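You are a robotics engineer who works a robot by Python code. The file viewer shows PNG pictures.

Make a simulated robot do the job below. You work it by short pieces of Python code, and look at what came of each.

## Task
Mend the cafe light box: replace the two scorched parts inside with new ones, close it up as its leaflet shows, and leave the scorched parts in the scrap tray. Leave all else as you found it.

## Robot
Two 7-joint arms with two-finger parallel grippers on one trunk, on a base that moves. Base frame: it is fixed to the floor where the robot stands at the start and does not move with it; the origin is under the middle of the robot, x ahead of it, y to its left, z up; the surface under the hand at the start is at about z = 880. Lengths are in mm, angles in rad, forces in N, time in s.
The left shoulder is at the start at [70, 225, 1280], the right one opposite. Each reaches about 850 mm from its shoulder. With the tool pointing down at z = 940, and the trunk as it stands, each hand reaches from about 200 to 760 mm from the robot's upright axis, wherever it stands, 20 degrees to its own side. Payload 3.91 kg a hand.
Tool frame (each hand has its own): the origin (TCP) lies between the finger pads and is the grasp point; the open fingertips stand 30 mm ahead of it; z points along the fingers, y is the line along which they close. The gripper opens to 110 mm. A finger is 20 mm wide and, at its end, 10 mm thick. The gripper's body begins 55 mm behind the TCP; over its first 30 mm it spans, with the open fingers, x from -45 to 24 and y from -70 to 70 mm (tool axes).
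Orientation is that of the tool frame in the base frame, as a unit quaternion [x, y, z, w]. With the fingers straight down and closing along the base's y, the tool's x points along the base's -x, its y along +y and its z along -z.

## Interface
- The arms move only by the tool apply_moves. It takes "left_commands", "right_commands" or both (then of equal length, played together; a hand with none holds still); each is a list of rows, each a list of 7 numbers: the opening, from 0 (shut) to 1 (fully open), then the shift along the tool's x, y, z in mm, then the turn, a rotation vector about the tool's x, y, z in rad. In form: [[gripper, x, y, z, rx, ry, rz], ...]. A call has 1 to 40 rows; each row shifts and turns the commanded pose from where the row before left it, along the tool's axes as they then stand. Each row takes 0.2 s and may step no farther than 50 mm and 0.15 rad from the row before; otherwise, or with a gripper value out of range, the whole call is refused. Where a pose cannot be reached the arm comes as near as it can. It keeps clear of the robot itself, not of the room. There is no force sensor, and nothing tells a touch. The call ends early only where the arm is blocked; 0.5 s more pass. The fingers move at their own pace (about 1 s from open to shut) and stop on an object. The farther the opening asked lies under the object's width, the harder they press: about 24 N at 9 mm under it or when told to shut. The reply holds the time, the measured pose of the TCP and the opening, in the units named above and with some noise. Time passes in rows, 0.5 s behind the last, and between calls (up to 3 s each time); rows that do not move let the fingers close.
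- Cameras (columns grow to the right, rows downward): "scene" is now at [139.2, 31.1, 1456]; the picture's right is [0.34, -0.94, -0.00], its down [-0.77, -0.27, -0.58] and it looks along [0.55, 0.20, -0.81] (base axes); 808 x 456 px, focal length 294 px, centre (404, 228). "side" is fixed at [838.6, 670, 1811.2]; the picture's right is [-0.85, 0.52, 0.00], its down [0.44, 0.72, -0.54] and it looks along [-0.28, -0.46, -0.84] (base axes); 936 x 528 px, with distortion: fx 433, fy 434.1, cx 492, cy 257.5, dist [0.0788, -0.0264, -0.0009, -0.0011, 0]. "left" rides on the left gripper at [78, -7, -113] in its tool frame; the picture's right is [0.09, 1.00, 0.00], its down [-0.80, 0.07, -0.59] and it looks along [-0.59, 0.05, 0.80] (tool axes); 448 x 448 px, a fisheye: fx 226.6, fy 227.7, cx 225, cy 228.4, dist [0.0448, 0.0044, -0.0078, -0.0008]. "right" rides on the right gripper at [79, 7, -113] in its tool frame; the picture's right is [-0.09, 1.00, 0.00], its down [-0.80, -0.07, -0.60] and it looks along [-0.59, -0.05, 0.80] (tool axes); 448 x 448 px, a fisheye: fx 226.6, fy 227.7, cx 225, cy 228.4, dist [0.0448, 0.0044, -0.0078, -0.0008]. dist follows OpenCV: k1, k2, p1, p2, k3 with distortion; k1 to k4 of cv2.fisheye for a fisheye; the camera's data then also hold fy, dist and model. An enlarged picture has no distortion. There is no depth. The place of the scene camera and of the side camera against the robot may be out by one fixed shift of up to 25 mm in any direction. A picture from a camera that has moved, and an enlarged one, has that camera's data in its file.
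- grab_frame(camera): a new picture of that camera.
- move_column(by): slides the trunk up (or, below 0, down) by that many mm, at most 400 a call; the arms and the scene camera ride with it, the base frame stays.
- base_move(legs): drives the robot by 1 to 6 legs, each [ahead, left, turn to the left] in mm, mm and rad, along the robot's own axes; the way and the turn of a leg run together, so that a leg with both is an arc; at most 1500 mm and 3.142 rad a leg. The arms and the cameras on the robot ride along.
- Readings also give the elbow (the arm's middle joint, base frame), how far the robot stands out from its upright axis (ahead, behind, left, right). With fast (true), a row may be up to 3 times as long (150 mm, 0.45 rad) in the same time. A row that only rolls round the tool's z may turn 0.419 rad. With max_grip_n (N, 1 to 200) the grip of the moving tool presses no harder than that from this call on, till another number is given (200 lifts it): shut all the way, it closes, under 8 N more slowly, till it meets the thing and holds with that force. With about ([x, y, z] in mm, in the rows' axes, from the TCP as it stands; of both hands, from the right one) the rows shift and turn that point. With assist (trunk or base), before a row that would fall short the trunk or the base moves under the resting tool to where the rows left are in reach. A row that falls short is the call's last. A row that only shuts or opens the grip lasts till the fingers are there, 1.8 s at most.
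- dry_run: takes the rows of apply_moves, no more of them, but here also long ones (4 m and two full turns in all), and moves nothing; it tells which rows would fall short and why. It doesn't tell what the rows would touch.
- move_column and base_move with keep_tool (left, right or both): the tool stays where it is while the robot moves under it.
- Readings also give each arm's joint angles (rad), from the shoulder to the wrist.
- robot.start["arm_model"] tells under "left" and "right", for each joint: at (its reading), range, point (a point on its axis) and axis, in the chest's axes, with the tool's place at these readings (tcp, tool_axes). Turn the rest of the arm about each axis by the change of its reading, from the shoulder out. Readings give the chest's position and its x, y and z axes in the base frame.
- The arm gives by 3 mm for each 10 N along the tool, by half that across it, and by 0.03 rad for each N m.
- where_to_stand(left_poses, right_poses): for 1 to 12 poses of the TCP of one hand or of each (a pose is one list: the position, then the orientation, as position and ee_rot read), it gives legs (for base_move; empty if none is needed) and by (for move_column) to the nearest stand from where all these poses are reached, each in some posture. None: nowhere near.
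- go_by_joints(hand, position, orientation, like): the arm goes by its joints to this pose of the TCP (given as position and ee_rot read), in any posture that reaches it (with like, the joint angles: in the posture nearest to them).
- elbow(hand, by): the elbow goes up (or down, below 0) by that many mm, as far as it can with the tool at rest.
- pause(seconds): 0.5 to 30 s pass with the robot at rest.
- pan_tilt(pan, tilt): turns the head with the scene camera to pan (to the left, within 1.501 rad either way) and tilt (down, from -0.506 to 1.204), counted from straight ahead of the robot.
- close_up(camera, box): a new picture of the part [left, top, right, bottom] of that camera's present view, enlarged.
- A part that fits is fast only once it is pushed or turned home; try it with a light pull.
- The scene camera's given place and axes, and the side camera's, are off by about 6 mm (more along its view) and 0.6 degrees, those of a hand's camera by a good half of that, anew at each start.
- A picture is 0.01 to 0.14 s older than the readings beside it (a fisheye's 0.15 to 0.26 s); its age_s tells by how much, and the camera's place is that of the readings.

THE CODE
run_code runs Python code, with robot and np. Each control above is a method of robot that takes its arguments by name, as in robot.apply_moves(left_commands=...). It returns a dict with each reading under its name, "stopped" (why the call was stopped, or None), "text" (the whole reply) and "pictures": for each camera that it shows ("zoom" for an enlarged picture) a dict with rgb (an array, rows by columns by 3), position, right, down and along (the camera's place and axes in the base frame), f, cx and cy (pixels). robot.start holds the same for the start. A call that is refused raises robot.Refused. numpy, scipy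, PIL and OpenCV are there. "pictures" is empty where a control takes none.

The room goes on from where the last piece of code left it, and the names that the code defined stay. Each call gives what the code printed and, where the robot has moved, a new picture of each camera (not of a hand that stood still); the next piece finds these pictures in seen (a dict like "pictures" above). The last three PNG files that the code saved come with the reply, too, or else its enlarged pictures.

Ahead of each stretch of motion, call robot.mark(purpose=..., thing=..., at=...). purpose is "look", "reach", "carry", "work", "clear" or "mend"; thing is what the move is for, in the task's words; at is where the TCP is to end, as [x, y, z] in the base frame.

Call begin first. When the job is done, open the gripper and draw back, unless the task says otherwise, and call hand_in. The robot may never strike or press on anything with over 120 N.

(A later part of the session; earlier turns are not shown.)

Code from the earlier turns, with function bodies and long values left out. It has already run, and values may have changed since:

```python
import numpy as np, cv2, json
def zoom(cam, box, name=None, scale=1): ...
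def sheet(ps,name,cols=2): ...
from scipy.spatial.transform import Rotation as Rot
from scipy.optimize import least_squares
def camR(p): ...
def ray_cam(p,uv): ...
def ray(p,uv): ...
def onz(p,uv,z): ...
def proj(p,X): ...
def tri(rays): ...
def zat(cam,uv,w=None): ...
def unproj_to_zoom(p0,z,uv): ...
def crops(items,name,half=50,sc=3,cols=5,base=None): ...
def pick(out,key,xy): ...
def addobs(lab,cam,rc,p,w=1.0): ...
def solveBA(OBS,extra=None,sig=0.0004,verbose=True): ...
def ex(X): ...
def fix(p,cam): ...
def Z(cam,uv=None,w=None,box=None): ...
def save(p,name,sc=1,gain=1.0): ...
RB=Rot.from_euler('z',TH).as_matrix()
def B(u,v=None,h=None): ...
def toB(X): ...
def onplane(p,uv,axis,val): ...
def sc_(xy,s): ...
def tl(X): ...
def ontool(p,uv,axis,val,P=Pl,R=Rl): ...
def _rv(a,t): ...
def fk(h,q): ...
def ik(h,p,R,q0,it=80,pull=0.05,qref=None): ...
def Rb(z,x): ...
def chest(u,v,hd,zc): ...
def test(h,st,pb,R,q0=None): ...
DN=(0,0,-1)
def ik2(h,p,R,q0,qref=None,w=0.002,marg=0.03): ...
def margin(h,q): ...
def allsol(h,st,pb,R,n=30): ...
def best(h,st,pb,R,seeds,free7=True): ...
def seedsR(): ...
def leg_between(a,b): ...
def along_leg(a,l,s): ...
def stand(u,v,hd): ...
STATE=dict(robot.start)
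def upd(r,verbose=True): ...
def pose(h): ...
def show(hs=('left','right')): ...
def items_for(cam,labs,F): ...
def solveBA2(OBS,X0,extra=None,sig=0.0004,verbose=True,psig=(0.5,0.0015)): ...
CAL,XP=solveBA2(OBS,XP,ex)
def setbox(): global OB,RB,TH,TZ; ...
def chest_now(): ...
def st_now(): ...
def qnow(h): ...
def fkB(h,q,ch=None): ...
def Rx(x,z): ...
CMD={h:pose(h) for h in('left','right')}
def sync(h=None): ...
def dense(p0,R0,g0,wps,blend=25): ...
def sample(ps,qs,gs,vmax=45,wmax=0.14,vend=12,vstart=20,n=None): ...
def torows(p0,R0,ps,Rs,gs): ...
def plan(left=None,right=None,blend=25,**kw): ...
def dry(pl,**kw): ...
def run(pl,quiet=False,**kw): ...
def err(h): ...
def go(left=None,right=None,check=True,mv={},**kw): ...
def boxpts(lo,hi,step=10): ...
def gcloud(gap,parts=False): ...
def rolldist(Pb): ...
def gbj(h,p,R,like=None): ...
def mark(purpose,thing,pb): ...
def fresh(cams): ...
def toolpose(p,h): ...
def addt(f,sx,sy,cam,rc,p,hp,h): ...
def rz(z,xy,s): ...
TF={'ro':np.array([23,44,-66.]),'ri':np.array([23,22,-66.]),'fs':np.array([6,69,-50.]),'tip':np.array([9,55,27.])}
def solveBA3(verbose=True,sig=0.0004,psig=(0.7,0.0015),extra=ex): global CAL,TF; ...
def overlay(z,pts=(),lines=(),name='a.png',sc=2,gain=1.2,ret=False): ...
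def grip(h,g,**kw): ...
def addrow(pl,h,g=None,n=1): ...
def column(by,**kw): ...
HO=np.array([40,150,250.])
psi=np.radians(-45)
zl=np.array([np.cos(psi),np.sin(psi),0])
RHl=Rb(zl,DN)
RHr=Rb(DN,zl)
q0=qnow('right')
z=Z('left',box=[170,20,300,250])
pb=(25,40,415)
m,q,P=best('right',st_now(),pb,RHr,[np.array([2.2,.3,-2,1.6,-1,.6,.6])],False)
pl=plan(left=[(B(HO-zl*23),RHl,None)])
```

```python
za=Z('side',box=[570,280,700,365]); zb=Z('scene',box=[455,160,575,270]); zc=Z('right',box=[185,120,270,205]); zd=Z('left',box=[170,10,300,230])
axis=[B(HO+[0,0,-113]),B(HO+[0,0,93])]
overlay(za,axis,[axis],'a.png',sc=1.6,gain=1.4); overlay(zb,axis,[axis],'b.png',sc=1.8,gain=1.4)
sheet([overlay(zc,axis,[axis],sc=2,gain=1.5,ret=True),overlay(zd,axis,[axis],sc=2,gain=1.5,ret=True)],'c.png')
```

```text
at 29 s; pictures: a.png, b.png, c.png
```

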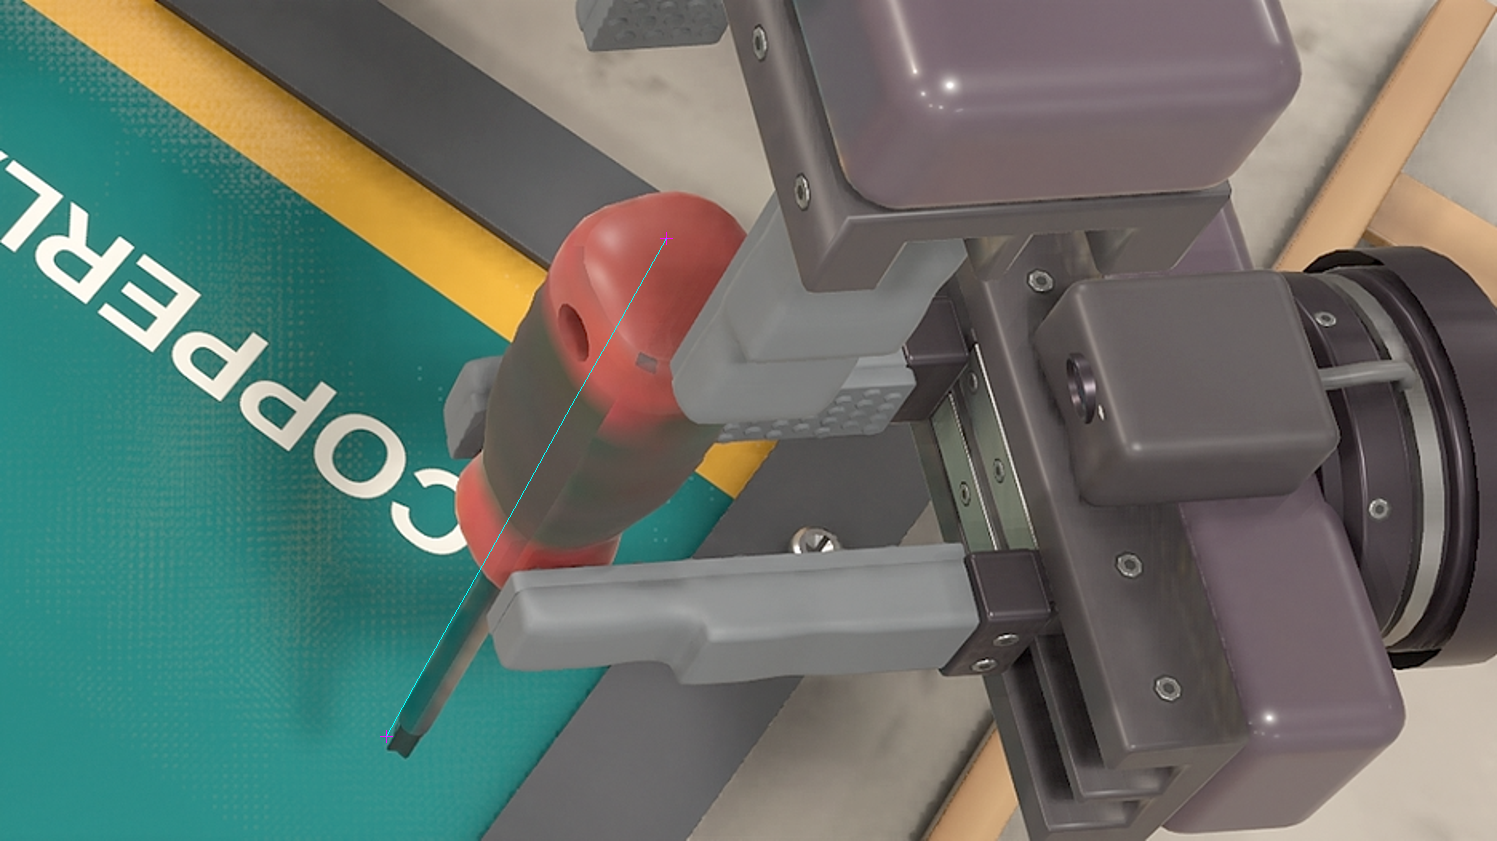

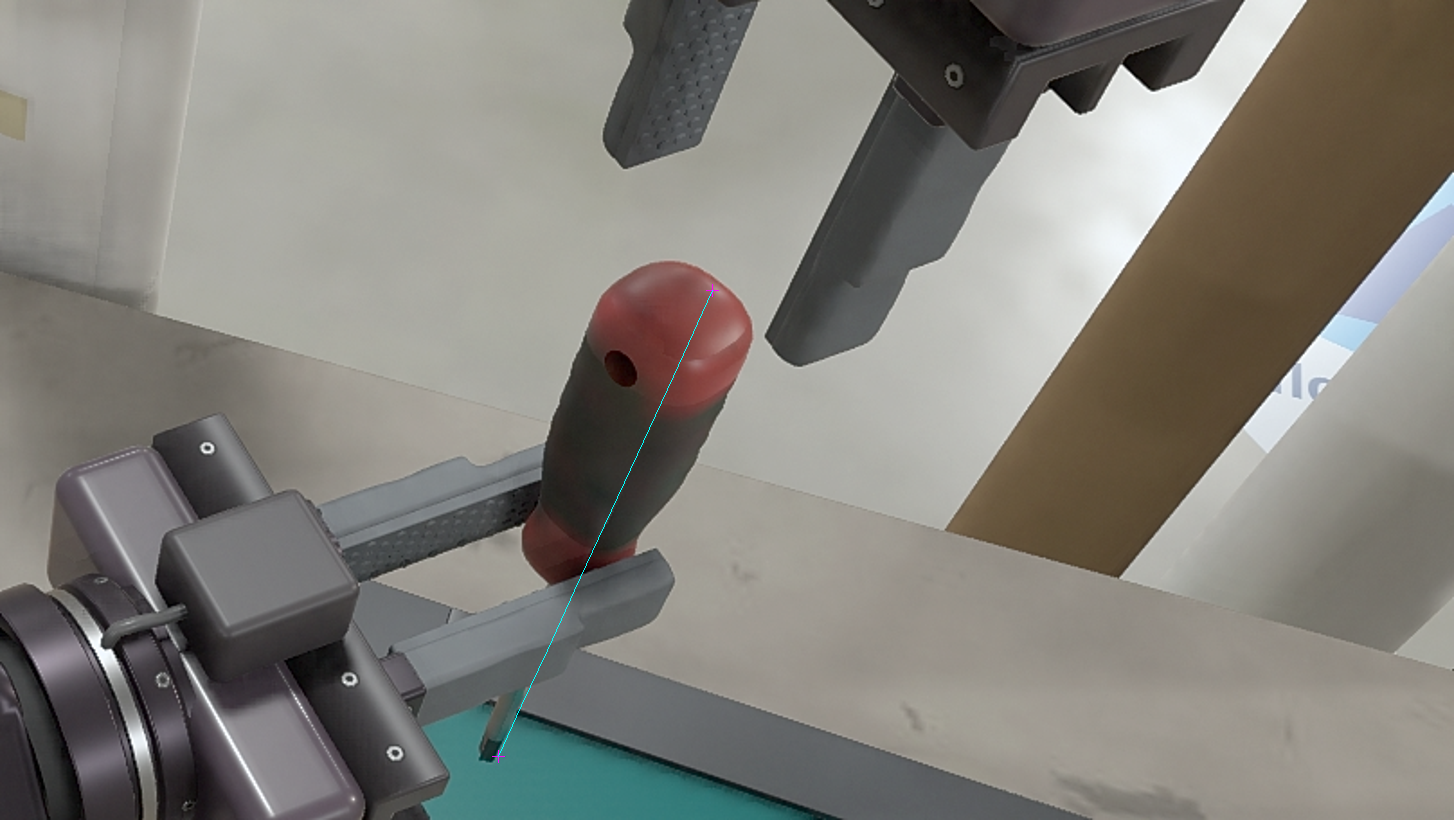

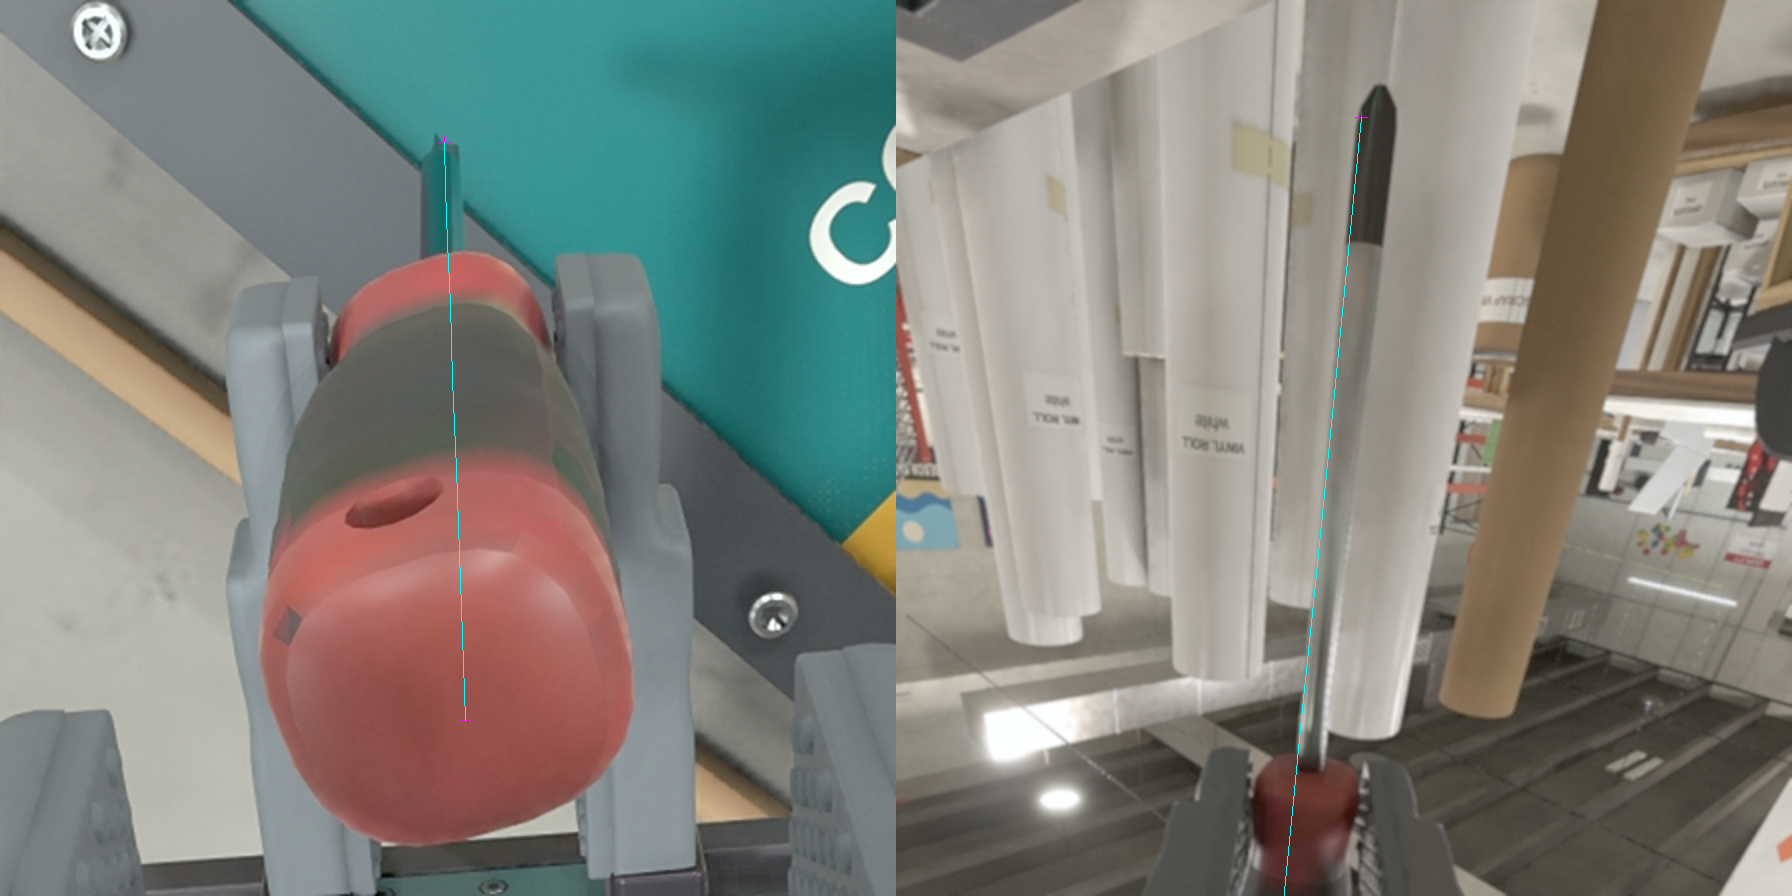

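```python
PH,FH=fresh(['left','right','scene'])
def tf(f,sx,sy): return TF[f]*[sx,sy,1]
def localfit(toolobs,lineobs,ptobs,T0,x_init,worldobs=(),sigs=dict(left=(1.5,.004),right=(1.5,.004),scene=(4,.005),side=(.3,.0003)),verbose=True):
    """toolobs:(z,uv,hand,p_tool); lineobs:(z,uv,sigma mm); ptobs:(z,uv,s) point on axis at distance s from tip. Pose corrections in world about each tool's TCP; a hand's camera moves with its tool."""
    names=['left','right','scene','side']
    def ctr(n,z=None): return T0[n][0] if n in T0 else z['position']
    def mv(x,n,P,c,vec=False):
        i=names.index(n);Rr=Rot.from_rotvec(x[6*i+3:6*i+6]).as_matrix()
        return Rr@P if vec else c+Rr@(P-c)+x[6*i:6*i+3]
    def R_(x,z,uv):
        o,d=ray(z,uv);n=z['cam'];c=ctr(n,z); return mv(x,n,o,c),mv(x,n,d,c,True)
    def res(x):
        tip=x[24:27];ax=x[27:30]/np.linalg.norm(x[27:30]);r=[np.linalg.norm(x[27:30])-1]
        for z,uv,h,p in toolobs:
            o,d=R_(x,z,uv);X=mv(x,h,T0[h][0]+T0[h][1]@p,T0[h][0]); r+=list(np.cross(X-o,d)/0.25)
        for z,uv,X in worldobs:
            o,d=R_(x,z,uv); r+=list(np.cross(X-o,d)/0.25)
        for z,uv,sg in lineobs:
            o,d=R_(x,z,uv);n=np.cross(d,ax);r.append((tip-o)@n/np.linalg.norm(n)/sg)
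        for z,uv,s,sg in ptobs:
            o,d=R_(x,z,uv);r+=list(np.cross(tip+ax*s-o,d)/sg)
        for i,n in enumerate(names): r+=list(x[6*i:6*i+3]/sigs[n][0])+list(x[6*i+3:6*i+6]/sigs[n][1])
        return np.array(r)
    s=least_squares(res,np.r_[np.zeros(24),x_init],x_scale=np.r_[np.tile([1,1,1,.003,.003,.003],4),1,1,1,.01,.01,.01]);x=s.x
    T={h:(T0[h][0]+x[6*names.index(h):][:3],Rot.from_rotvec(x[6*names.index(h)+3:][:3]).as_matrix()@T0[h][1]) for h in T0}
    if verbose:
        print('res',s.fun[1:-24].round(1))
        for i,n in enumerate(names): print(n,x[6*i:6*i+3]@RB,x[6*i+3:6*i+6]@RB*1000)
    return x[24:27],x[27:30]/np.linalg.norm(x[27:30]),T
T0={h:toolpose(PH[h],h) for h in('left','right')}
A=lambda xy:sc_(xy,1.6); Bq=lambda xy:sc_(xy,1.8); Cq=lambda xy:sc_(xy,2); Dq=lambda xy:sc_((xy[0]-896,xy[1]),2)
tob=[(za,A((760,43)),'right',tf('ri',1,-1)),(za,A((801,190)),'right',tf('ro',1,-1)),(za,A((1129,565)),'left',tf('ri',-1,1)),(za,A((1167,688)),'left',tf('ro',-1,1)),(za,A((1040,281)),'left',tf('ri',-1,-1)),
(zb,Bq((953,75)),'right',tf('ro',-1,1)),(zb,Bq((208,448)),'left',tf('ro',-1,1)),(zb,Bq((349,679)),'left',tf('ri',-1,-1)),(zb,Bq((394,753)),'left',tf('ro',-1,-1))]
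wob=[(zc,Cq((99,32)),XP['sFL']),(zc,Cq((773,612)),XP['sNL'])]
lob=[(za,A((401,744)),.3),(za,A((470,625)),.4),(za,A((537,528)),.8),(zb,Bq((488,752)),.3),(zb,Bq((510,700)),.3),(zb,Bq((669,340)),.4),(zb,Bq((620,465)),.5),(zc,Cq((441,160)),.3),(zc,Cq((443,245)),.3),(zc,Cq((447,670)),.4),(zd,Dq((1314,750)),.2)]
pob=[(zd,Dq((1381,85)),0,.3),(zd,Dq((1366,243)),16,.4)]
tip,ax,T=localfit(tob,lob,pob,T0,np.r_[B(HO+[0,0,-113]),0,0,1],wob)
for h in T: print(h,'tip in tool',(tip-T[h][0])@T[h][1],'axis',ax@T[h][1]*1000,'pose-cmd',(T[h][0]-CMD[h][0])@RB,Rot.from_matrix(T[h][1]@CMD[h][1].T).as_rotvec()@RB*1000)
print(toB(tip),ax@RB*1000)
X,e=tri([ray(za,A((573,332))),ray(zc,Cq((394,503)))]); print('hole',(X-tip)@T['right'][1],e)
```

```text
res [ 0.7 -0.1 -0.4 -0.7  0.1  0.4  0.   0.  -0.  -0.5  0.2  0.3  0.1 -0.5  0.  -0.2  0.3 -0.2  0.3  0.6  0.4  0.2 -0.2  0.1  0.5 -0.5  0.2 -0.5  1.   0.2  0.5
 -1.2 -0.3 -0.2 -0.  -1.8 -0.5  0.4  0.5 -2.3 -0.3  0.5  0.7  1.2 -0.4 -0.5 -0.7  0.3  0.7 -0. ]
left [-1.56  0.88  0.71] [ 1.08 -0.19 -1.71]
right [0.87 1.57 1.75] [2.88 3.44 2.21]
scene [ 0.46 -1.41  1.97] [-0.72  0.19  3.69]
side [-0.03 -0.11  0.07] [-0.09  0.04  0.03]
left tip in tool [114.1   -0.2   22.18] axis [-999.98    5.57    1.03] pose-cmd [ 1.04  2.48 -1.5 ] [-0.61  1.6  -3.62]
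right tip in tool [ -2.28  -0.2  257.29] axis [   0.85   -4.94 -999.99] pose-cmd [2.11 1.28 1.67] [-0.9   2.19  1.62]
[ 40.08 152.79 134.39] [  6.28   3.8  999.97]
hole [  12.61   -2.56 -188.43] [0.5250529709339473, 0.5250529709339367]
at 29 s; pictures: none, as the robot has not moved
```

```python
def rel_target(h,Tact,Tdes):
    "command that should bring the actual tool pose Tact to Tdes"
    dR=Tdes[1]@Tact[1].T; return CMD[h][0]+(Tdes[0]-Tact[0]),dR@CMD[h][1]
zr_=-ax; xr_=T['right'][1]@[np.cos(-.21),np.sin(-.21),0]; xr_-=zr_*(xr_@zr_); xr_/=np.linalg.norm(xr_)
Rdes=np.stack([xr_,np.cross(zr_,xr_),zr_],1); Pdes=tip+ax*163
p,R=rel_target('right',T['right'],(Pdes,Rdes))
mark('reach','screwdriver handle',toB(p))
r=go(right=[(p+ax*70,R,0.45),(p,R,0.42)],vmax=30,vend=8,blend=10)
za=Z('side',box=[570,280,700,365]); zb=Z('scene',box=[455,160,575,270]); zc=Z('right',box=[175,120,280,245])
save(za,'a.png',1.6,1.4); save(zb,'b.png',1.8,1.4); save(zc,'c.png',2,1.4)
```

```text
right err (array([0. , 0.8, 0. ]), array([-4.9,  3.6,  1.6]))
right tcp [ 39.03 152.95 295.72] z [-0.01 -0.01 -1.  ] x [ 0.84 -0.54 -0.  ] gap 46.1 q [ 2.07  0.13 -2.19  1.58 -1.02  0.5   0.48] elbow [-110.  -79.  676.]
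base [-462.18  151.7 ] 0.054 chest [52.6, 383.0, 1420.6] t 30.3
at 30 s; pictures: scene, right, side, a.png, b.png, c.png
```

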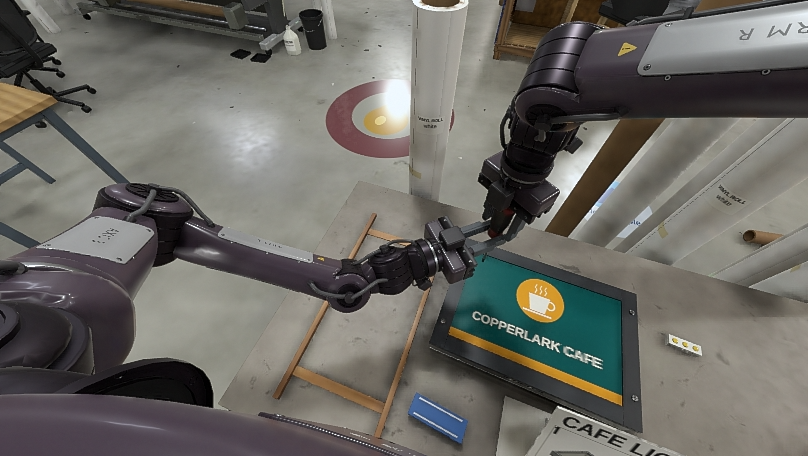

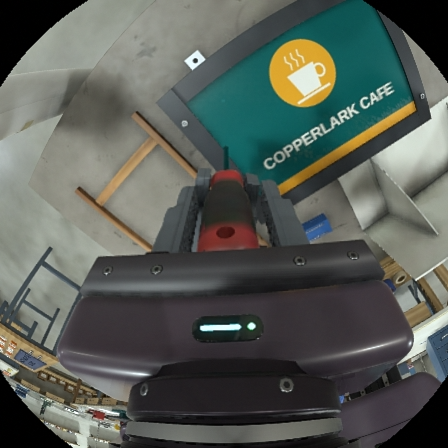

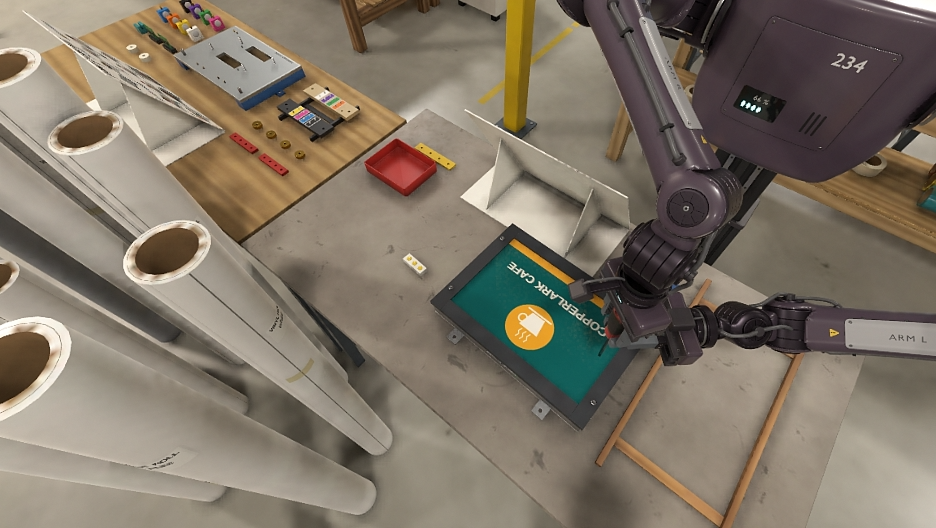

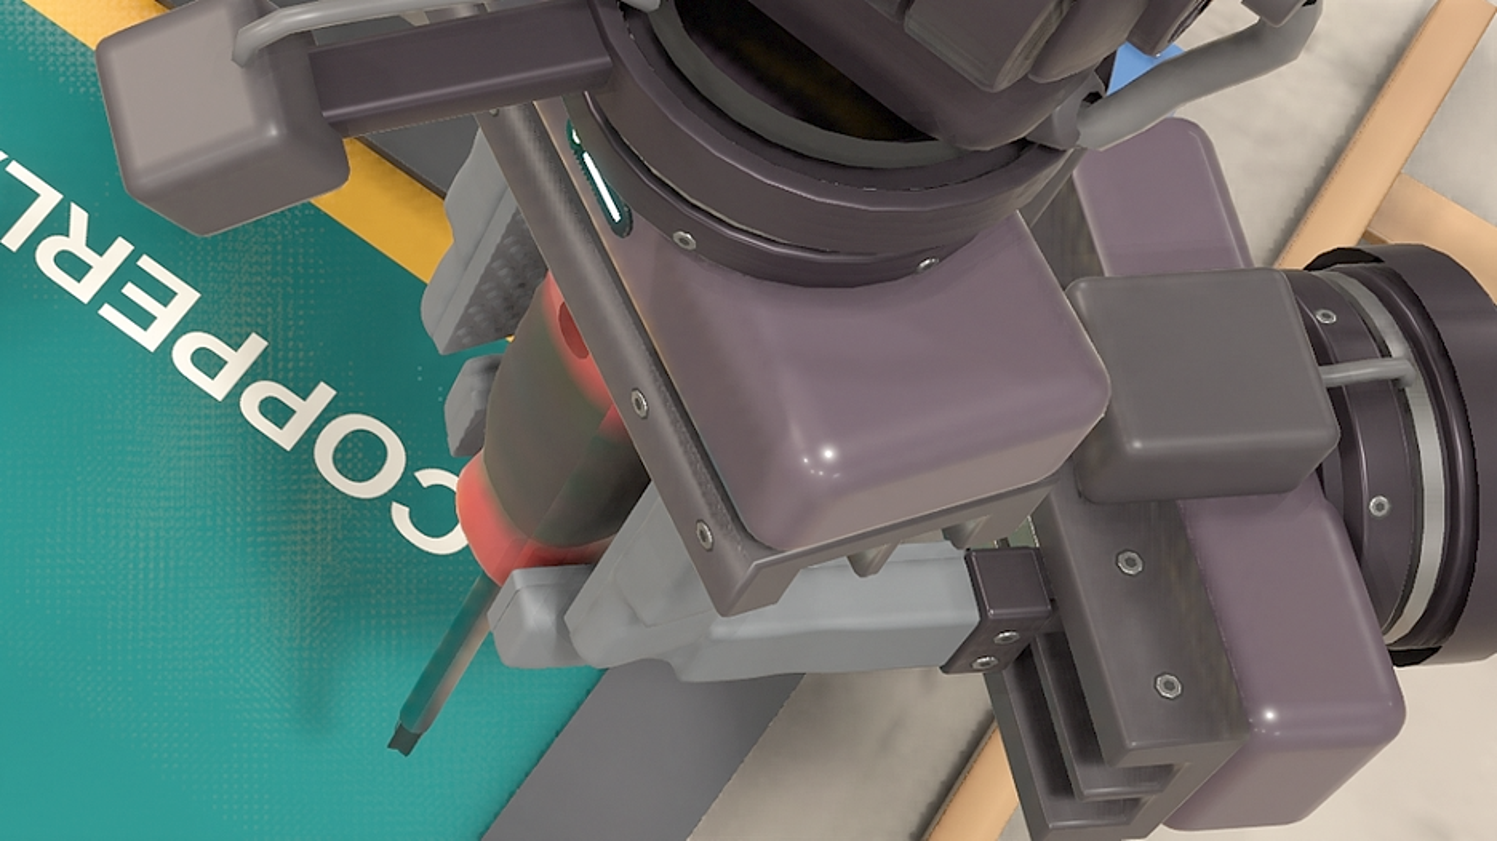

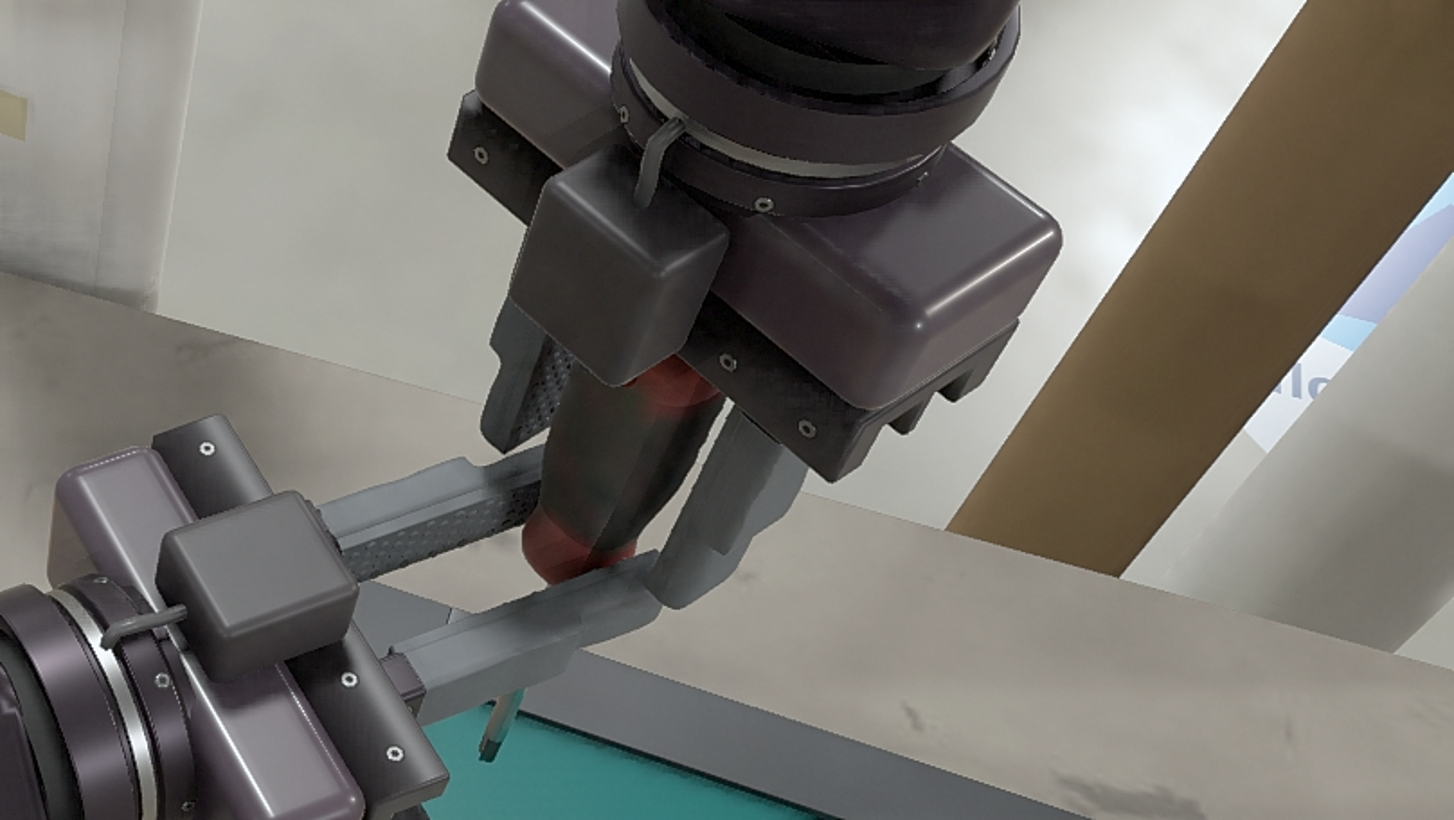

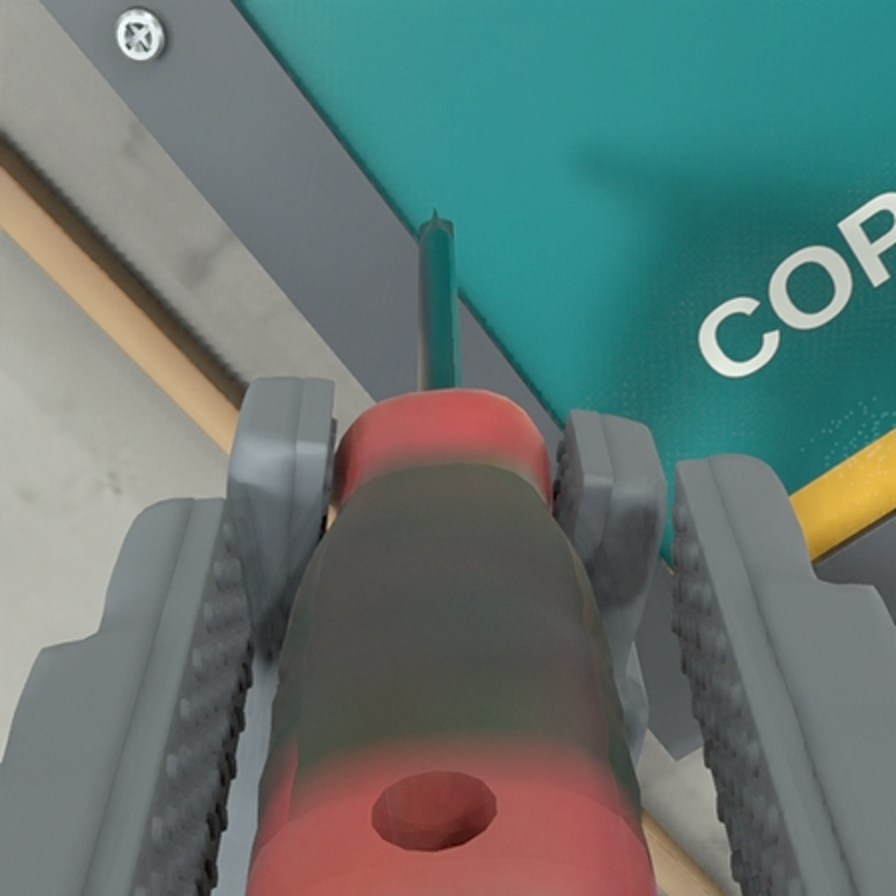

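```python
PH,FH=fresh(['left','right'])
T0={h:toolpose(PH[h],h) for h in('left','right')}
zd=Z('left',box=[170,10,300,230])
tob=[(za,A((639,403)),'right',tf('ri',1,-1)),(za,A((704,535)),'right',tf('ro',1,-1)),(za,A((1130,562)),'left',tf('ri',-1,1)),(za,A((1168,686)),'left',tf('ro',-1,1)),
(zb,Bq((807,428)),'right',tf('ro',-1,1)),(zb,Bq((727,361)),'right',tf('ri',-1,1)),(zb,Bq((481,155)),'right',tf('ro',-1,-1)),(zb,Bq((208,448)),'left',tf('ro',-1,1)),(zb,Bq((349,679)),'left',tf('ri',-1,-1)),(zb,Bq((394,753)),'left',tf('ro',-1,-1))]
wob=[(zc,Cq((140,35)),XP['sFL'])]
lob=[(za,A((402,742)),.3),(za,A((471,623)),.4),(za,A((537,528)),.8),(zb,Bq((489,750)),.3),(zb,Bq((510,700)),.3),(zb,Bq((620,465)),.5),(zc,Cq((436,235)),.3),(zc,Cq((440,380)),.3),(zc,Cq((451,850)),.4),(zd,Dq((1314,750)),.2)]
pob=[(zd,Dq((1381,85)),0,.3),(zd,Dq((1366,243)),16,.4)]
tip,ax,T=localfit(tob,lob,pob,T0,np.r_[tip,ax],wob)
for h in T: print(h,'tip in tool',(tip-T[h][0])@T[h][1],'axis',ax@T[h][1]*1000,'pose-cmd',(T[h][0]-CMD[h][0])@RB,Rot.from_matrix(T[h][1]@CMD[h][1].T).as_rotvec()@RB*1000)
SD_IN_LEFT=((tip-T['left'][0])@T['left'][1],ax@T['left'][1])
HO_CMD=dict(CMD)
```

```text
res [ 0.1 -0.2 -0.  -0.1  0.   0.  -0.3  0.2  0.1 -0.4 -0.2  0.3 -0.1 -0.2 -0.1  0.3 -0.2  0.3 -0.2  0.4 -0.  -0.1  0.2  0.   0.1  0.   0.1  0.5 -0.1  0.3 -0.2
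 -0.1 -0.   0.3 -0.3 -2.3 -0.4  0.6 -1.9 -0.3 -0.  -0.2  0.1 -0.4 -0.5 -0.4  0.4  0.8  0.1]
left [-1.39  0.91  0.84] [ 1.83 -0.68 -0.6 ]
right [-0.79  0.09 -0.28] [-0.51  3.72  1.44]
scene [-0.4  -2.1   0.76] [ 1.35 -2.47  2.94]
side [ 0.07  0.04 -0.01] [ 0.03 -0.06 -0.03]
left tip in tool [114.06  -0.31  21.98] axis [-999.91    9.23    9.55] pose-cmd [ 0.97  2.71 -1.37] [-0.01  1.22 -2.47]
right tip in tool [ -0.61  -1.91 161.78] axis [  10.99    5.74 -999.92] pose-cmd [1.69 0.79 0.63] [-8.03  4.06  4.55]
at 30 s; pictures: 204_zoom.png
```

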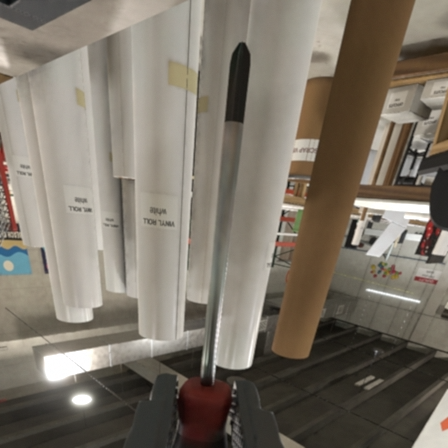

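```python
r=grip('right',0.0); print(STATE['right_finger_gap'],err('right'),err('left'))
if 27<STATE['right_finger_gap']<37:
    LSB=np.array([-70,400,255.])
    mark('clear','screwdriver',LSB)
    r=grip('left',0.42)
    p,R=CMD['left']
    r=go(left=[(p-R[:,2]*70,R,0.45),(B(LSB),Rb((0.85,-0.3,-0.35),(-.3,0.1,-1)),0.45)])
    print(STATE['right_finger_gap'])
```

```text
31.5 (array([-0.4,  0.5, -0.5]), array([3.2, 2. , 1.6])) (array([ 1.6,  0.2, -0.8]), array([-0.5,  1.9, -3.7]))
left err (array([0.6, 1.8, 0.1]), array([-1.6,  2.8,  0.7]))
left tcp [-69.45 401.81 255.12] z [ 0.88 -0.31 -0.36] x [-0.35  0.11 -0.93] gap 48.9 q [ 0.79  1.59 -1.86  2.39  0.65 -0.27  0.94] elbow [-414.  680.  529.]
base [-462.18  151.7 ] 0.054 chest [49.0, 382.9, 1420.8] t 34.4
31.5
at 34 s; pictures: scene, right, left, side
```

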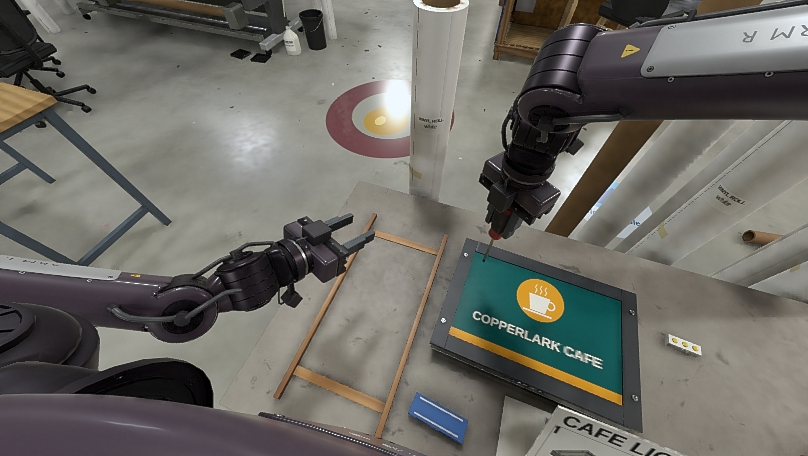

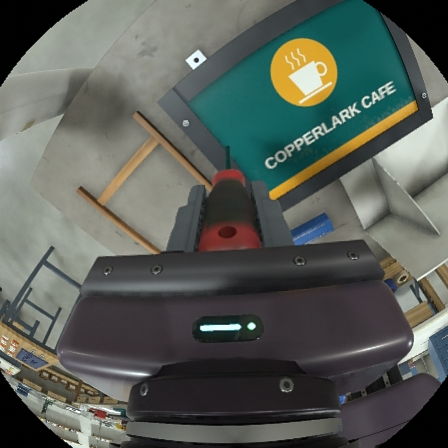

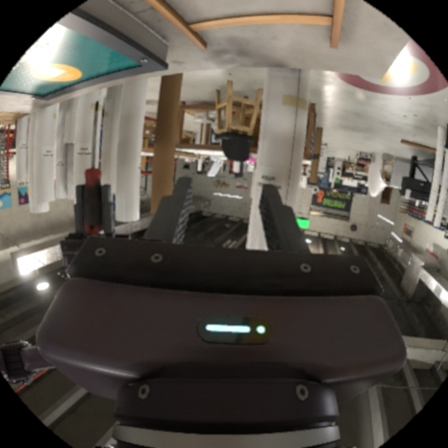

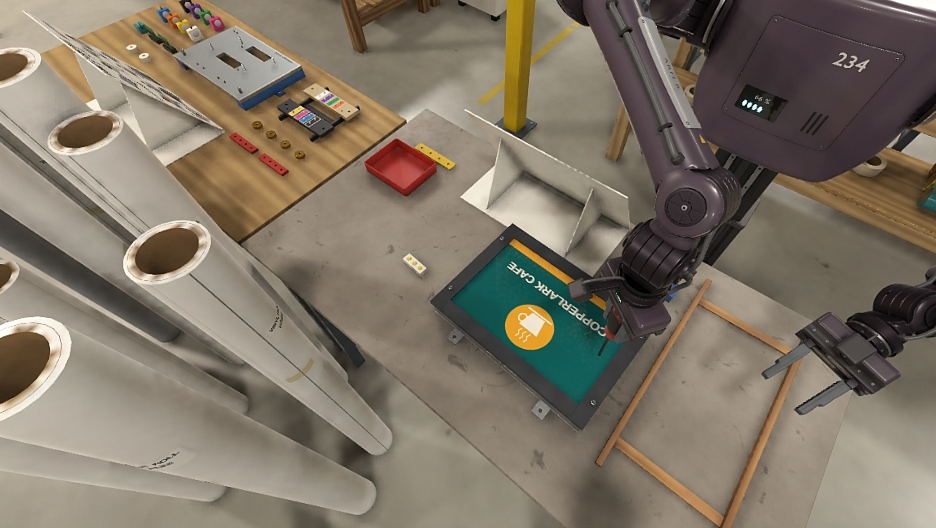

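```python
PH,FH=fresh(['left','right'])
T0={h:toolpose(PH[h],h) for h in('left','right')}
za=Z('side',box=[570,280,700,365]); zb=Z('scene',box=[455,160,575,270]); zc=Z('right',box=[178,112,262,196]); zd=Z('left',box=[50,90,140,270])
save(za,'a.png',1.6,1.4); save(zb,'b.png',1.8,1.4); sheet([overlay(zc,sc=2,gain=1.5,ret=True),overlay(zd,sc=2,gain=1.5,ret=True)],'c.png')
```

```text
at 34 s; pictures: a.png, b.png, c.png
```

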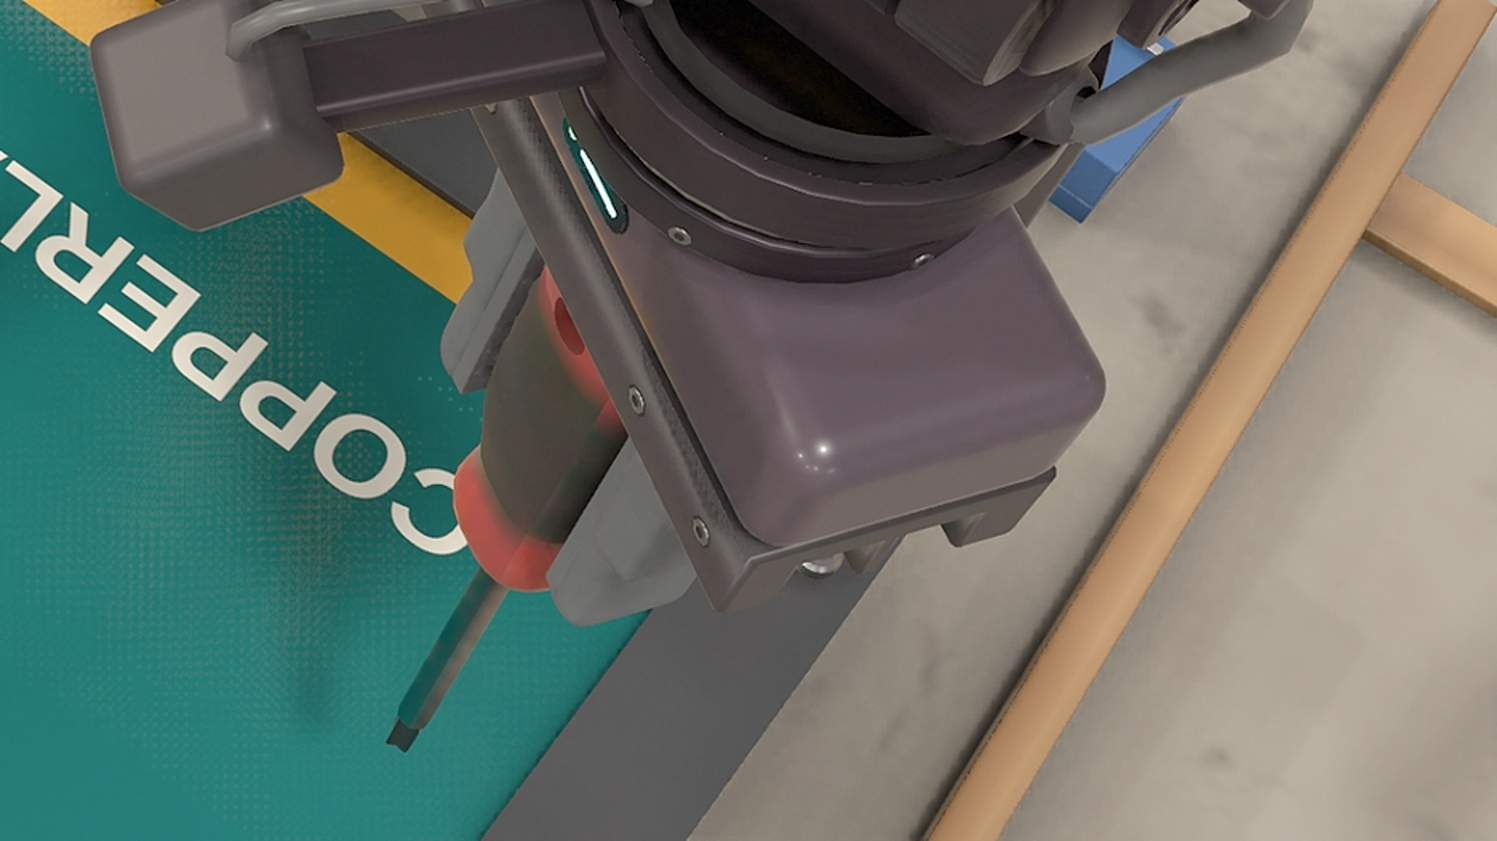

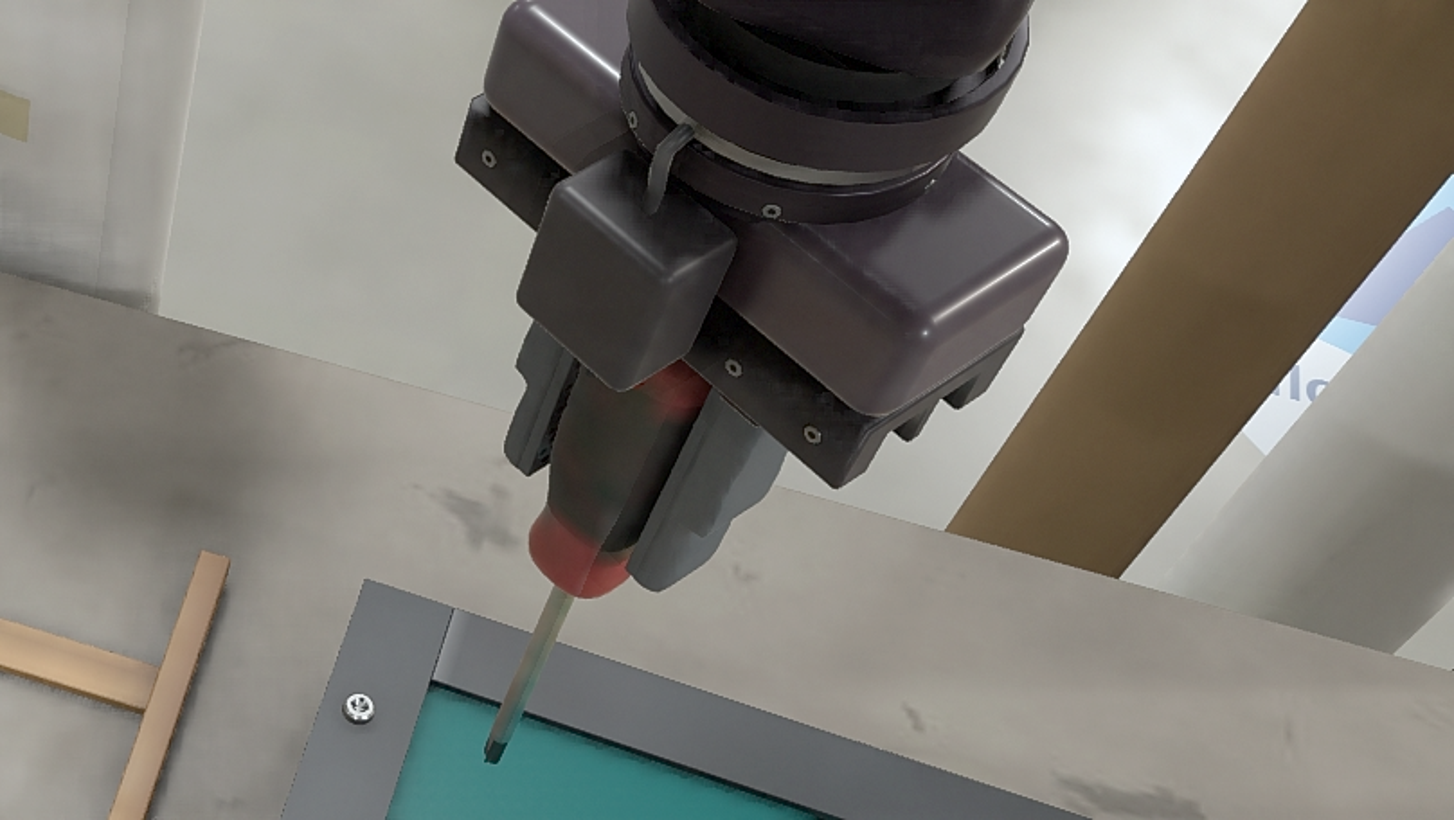

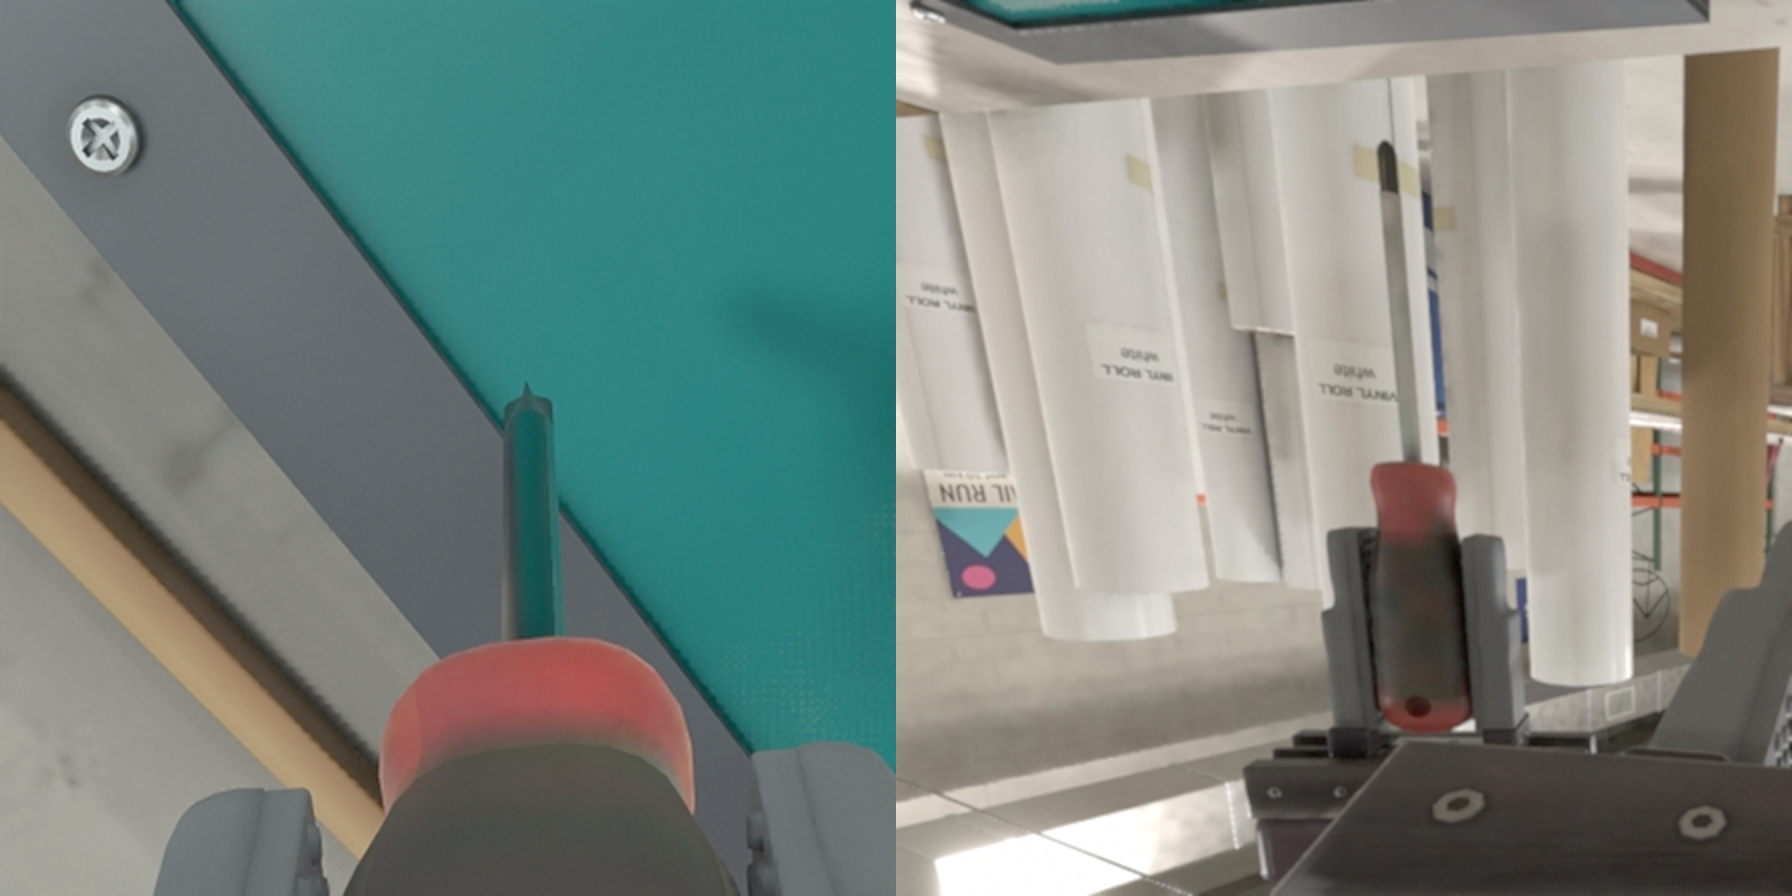

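```python
tob=[(za,A((636,400)),'right',tf('ri',1,-1)),(za,A((701,531)),'right',tf('ro',1,-1)),
(zb,Bq((812,435)),'right',tf('ro',-1,1)),(zb,Bq((733,368)),'right',tf('ri',-1,1)),(zb,Bq((488,158)),'right',tf('ro',-1,-1)),(zd,Dq((1274,793)),'right',tf('ro',-1,1)),(zd,Dq((1340,793)),'right',tf('ri',-1,1))]
wob=[(zc,Cq((102,135)),XP['sFL']),(zb,Bq((358,705)),XP['sFL']),(zb,Bq((365,579)),XP['oFL']),(zb,Bq((431,681)),XP['iFL'])]
lob=[(za,A((401,738)),.3),(za,A((489,590)),.3),(zb,Bq((493,752)),.3),(zb,Bq((561,597)),.3),(zc,Cq((528,410)),.2),(zc,Cq((533,630)),.2),(zd,Dq((1411,458)),.3),(zd,Dq((1423,690)),.5)]
pob=[(zd,Dq((1385,141)),0,.4),(zd,Dq((1389,193)),16,.5)]
tip,ax,T=localfit(tob,lob,pob,T0,np.r_[tip,ax],wob)
for h in ['right']: print(h,'tip in tool',(tip-T[h][0])@T[h][1],'axis',ax@T[h][1]*1000,'pose-cmd',(T[h][0]-CMD[h][0])@RB,Rot.from_matrix(T[h][1]@CMD[h][1].T).as_rotvec()@RB*1000)
TIP=(tip-T['right'][0])@T['right'][1]; AXT=-ax@T['right'][1]
print('blade shoulder',ontool(zc,Cq((527,381)),2,TIP[2]-5,*T0['right']),ontool(zc,Cq((505,408)),2,TIP[2]-5,*T0['right']),ontool(zc,Cq((552,405)),2,TIP[2]-5,*T0['right']))
# slot directions of the four screws, seen from above
def topview(z,c,h,half=9,n=300):
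    g=np.linspace(half,-half,n); U,V=np.meshgrid(g,g,indexing='ij')
    X=B(np.stack([c[0]+U.ravel(),c[1]+V.ravel(),np.full(U.size,h)],1)); uv=proj(z,X).astype(np.float32).reshape(n,n,2)
    return cv2.remap(z['rgb'],uv[...,0],uv[...,1],cv2.INTER_CUBIC)
def zoomat(cam,X,w=None):
    p=fix(robot.grab_frame(camera=cam)['pictures'][cam],cam); return Z(cam,proj(p,X)[0],w)
T_=[]
for cam in('right','scene'):
  for k in('sFL','sNL','sFR','sNR'):
    c=toB(XP[k]); T_.append(topview(zoomat(cam,XP[k]),c,59.4))
sheet(T_,'a.png',4)
```

```text
res [ 0.2 -0.2 -0.  -0.1  0.1  0.   0.1 -0.2  0.1  0.   0.2  0.1  0.   0.2  0.1  0.1  0.5  0.8 -0.2 -0.3 -0.1 -0.3 -0.   0.   1.4 -0.6  0.7 -0.   0.2  0.  -0.9
  0.4 -0.5 -0.7  0.3 -0.5 -0.4  0.6 -1.4  1.6 -2.3 -0.4 -0.3 -0.8  0.3  0.6 -0.5]
left [-1.02  0.58  0.55] [ 0.19 -2.92 -1.67]
right [ 0.93  1.46 -1.57] [0.33 1.87 1.52]
scene [ 0.79 -0.61  1.2 ] [-0.36  0.86  0.11]
side [-0.02 -0.13  0.02] [-0.11  0.02  0.05]
right tip in tool [  0.84   0.11 160.47] axis [ -20.66    3.05 -999.78] pose-cmd [ 1.14  0.59 -0.36] [1.36 0.27 1.36]
blade shoulder [  3.11   0.36 155.47] [  0.11  -2.62 155.47] [ -0.04   3.21 155.47]
at 34 s; pictures: a.png
```

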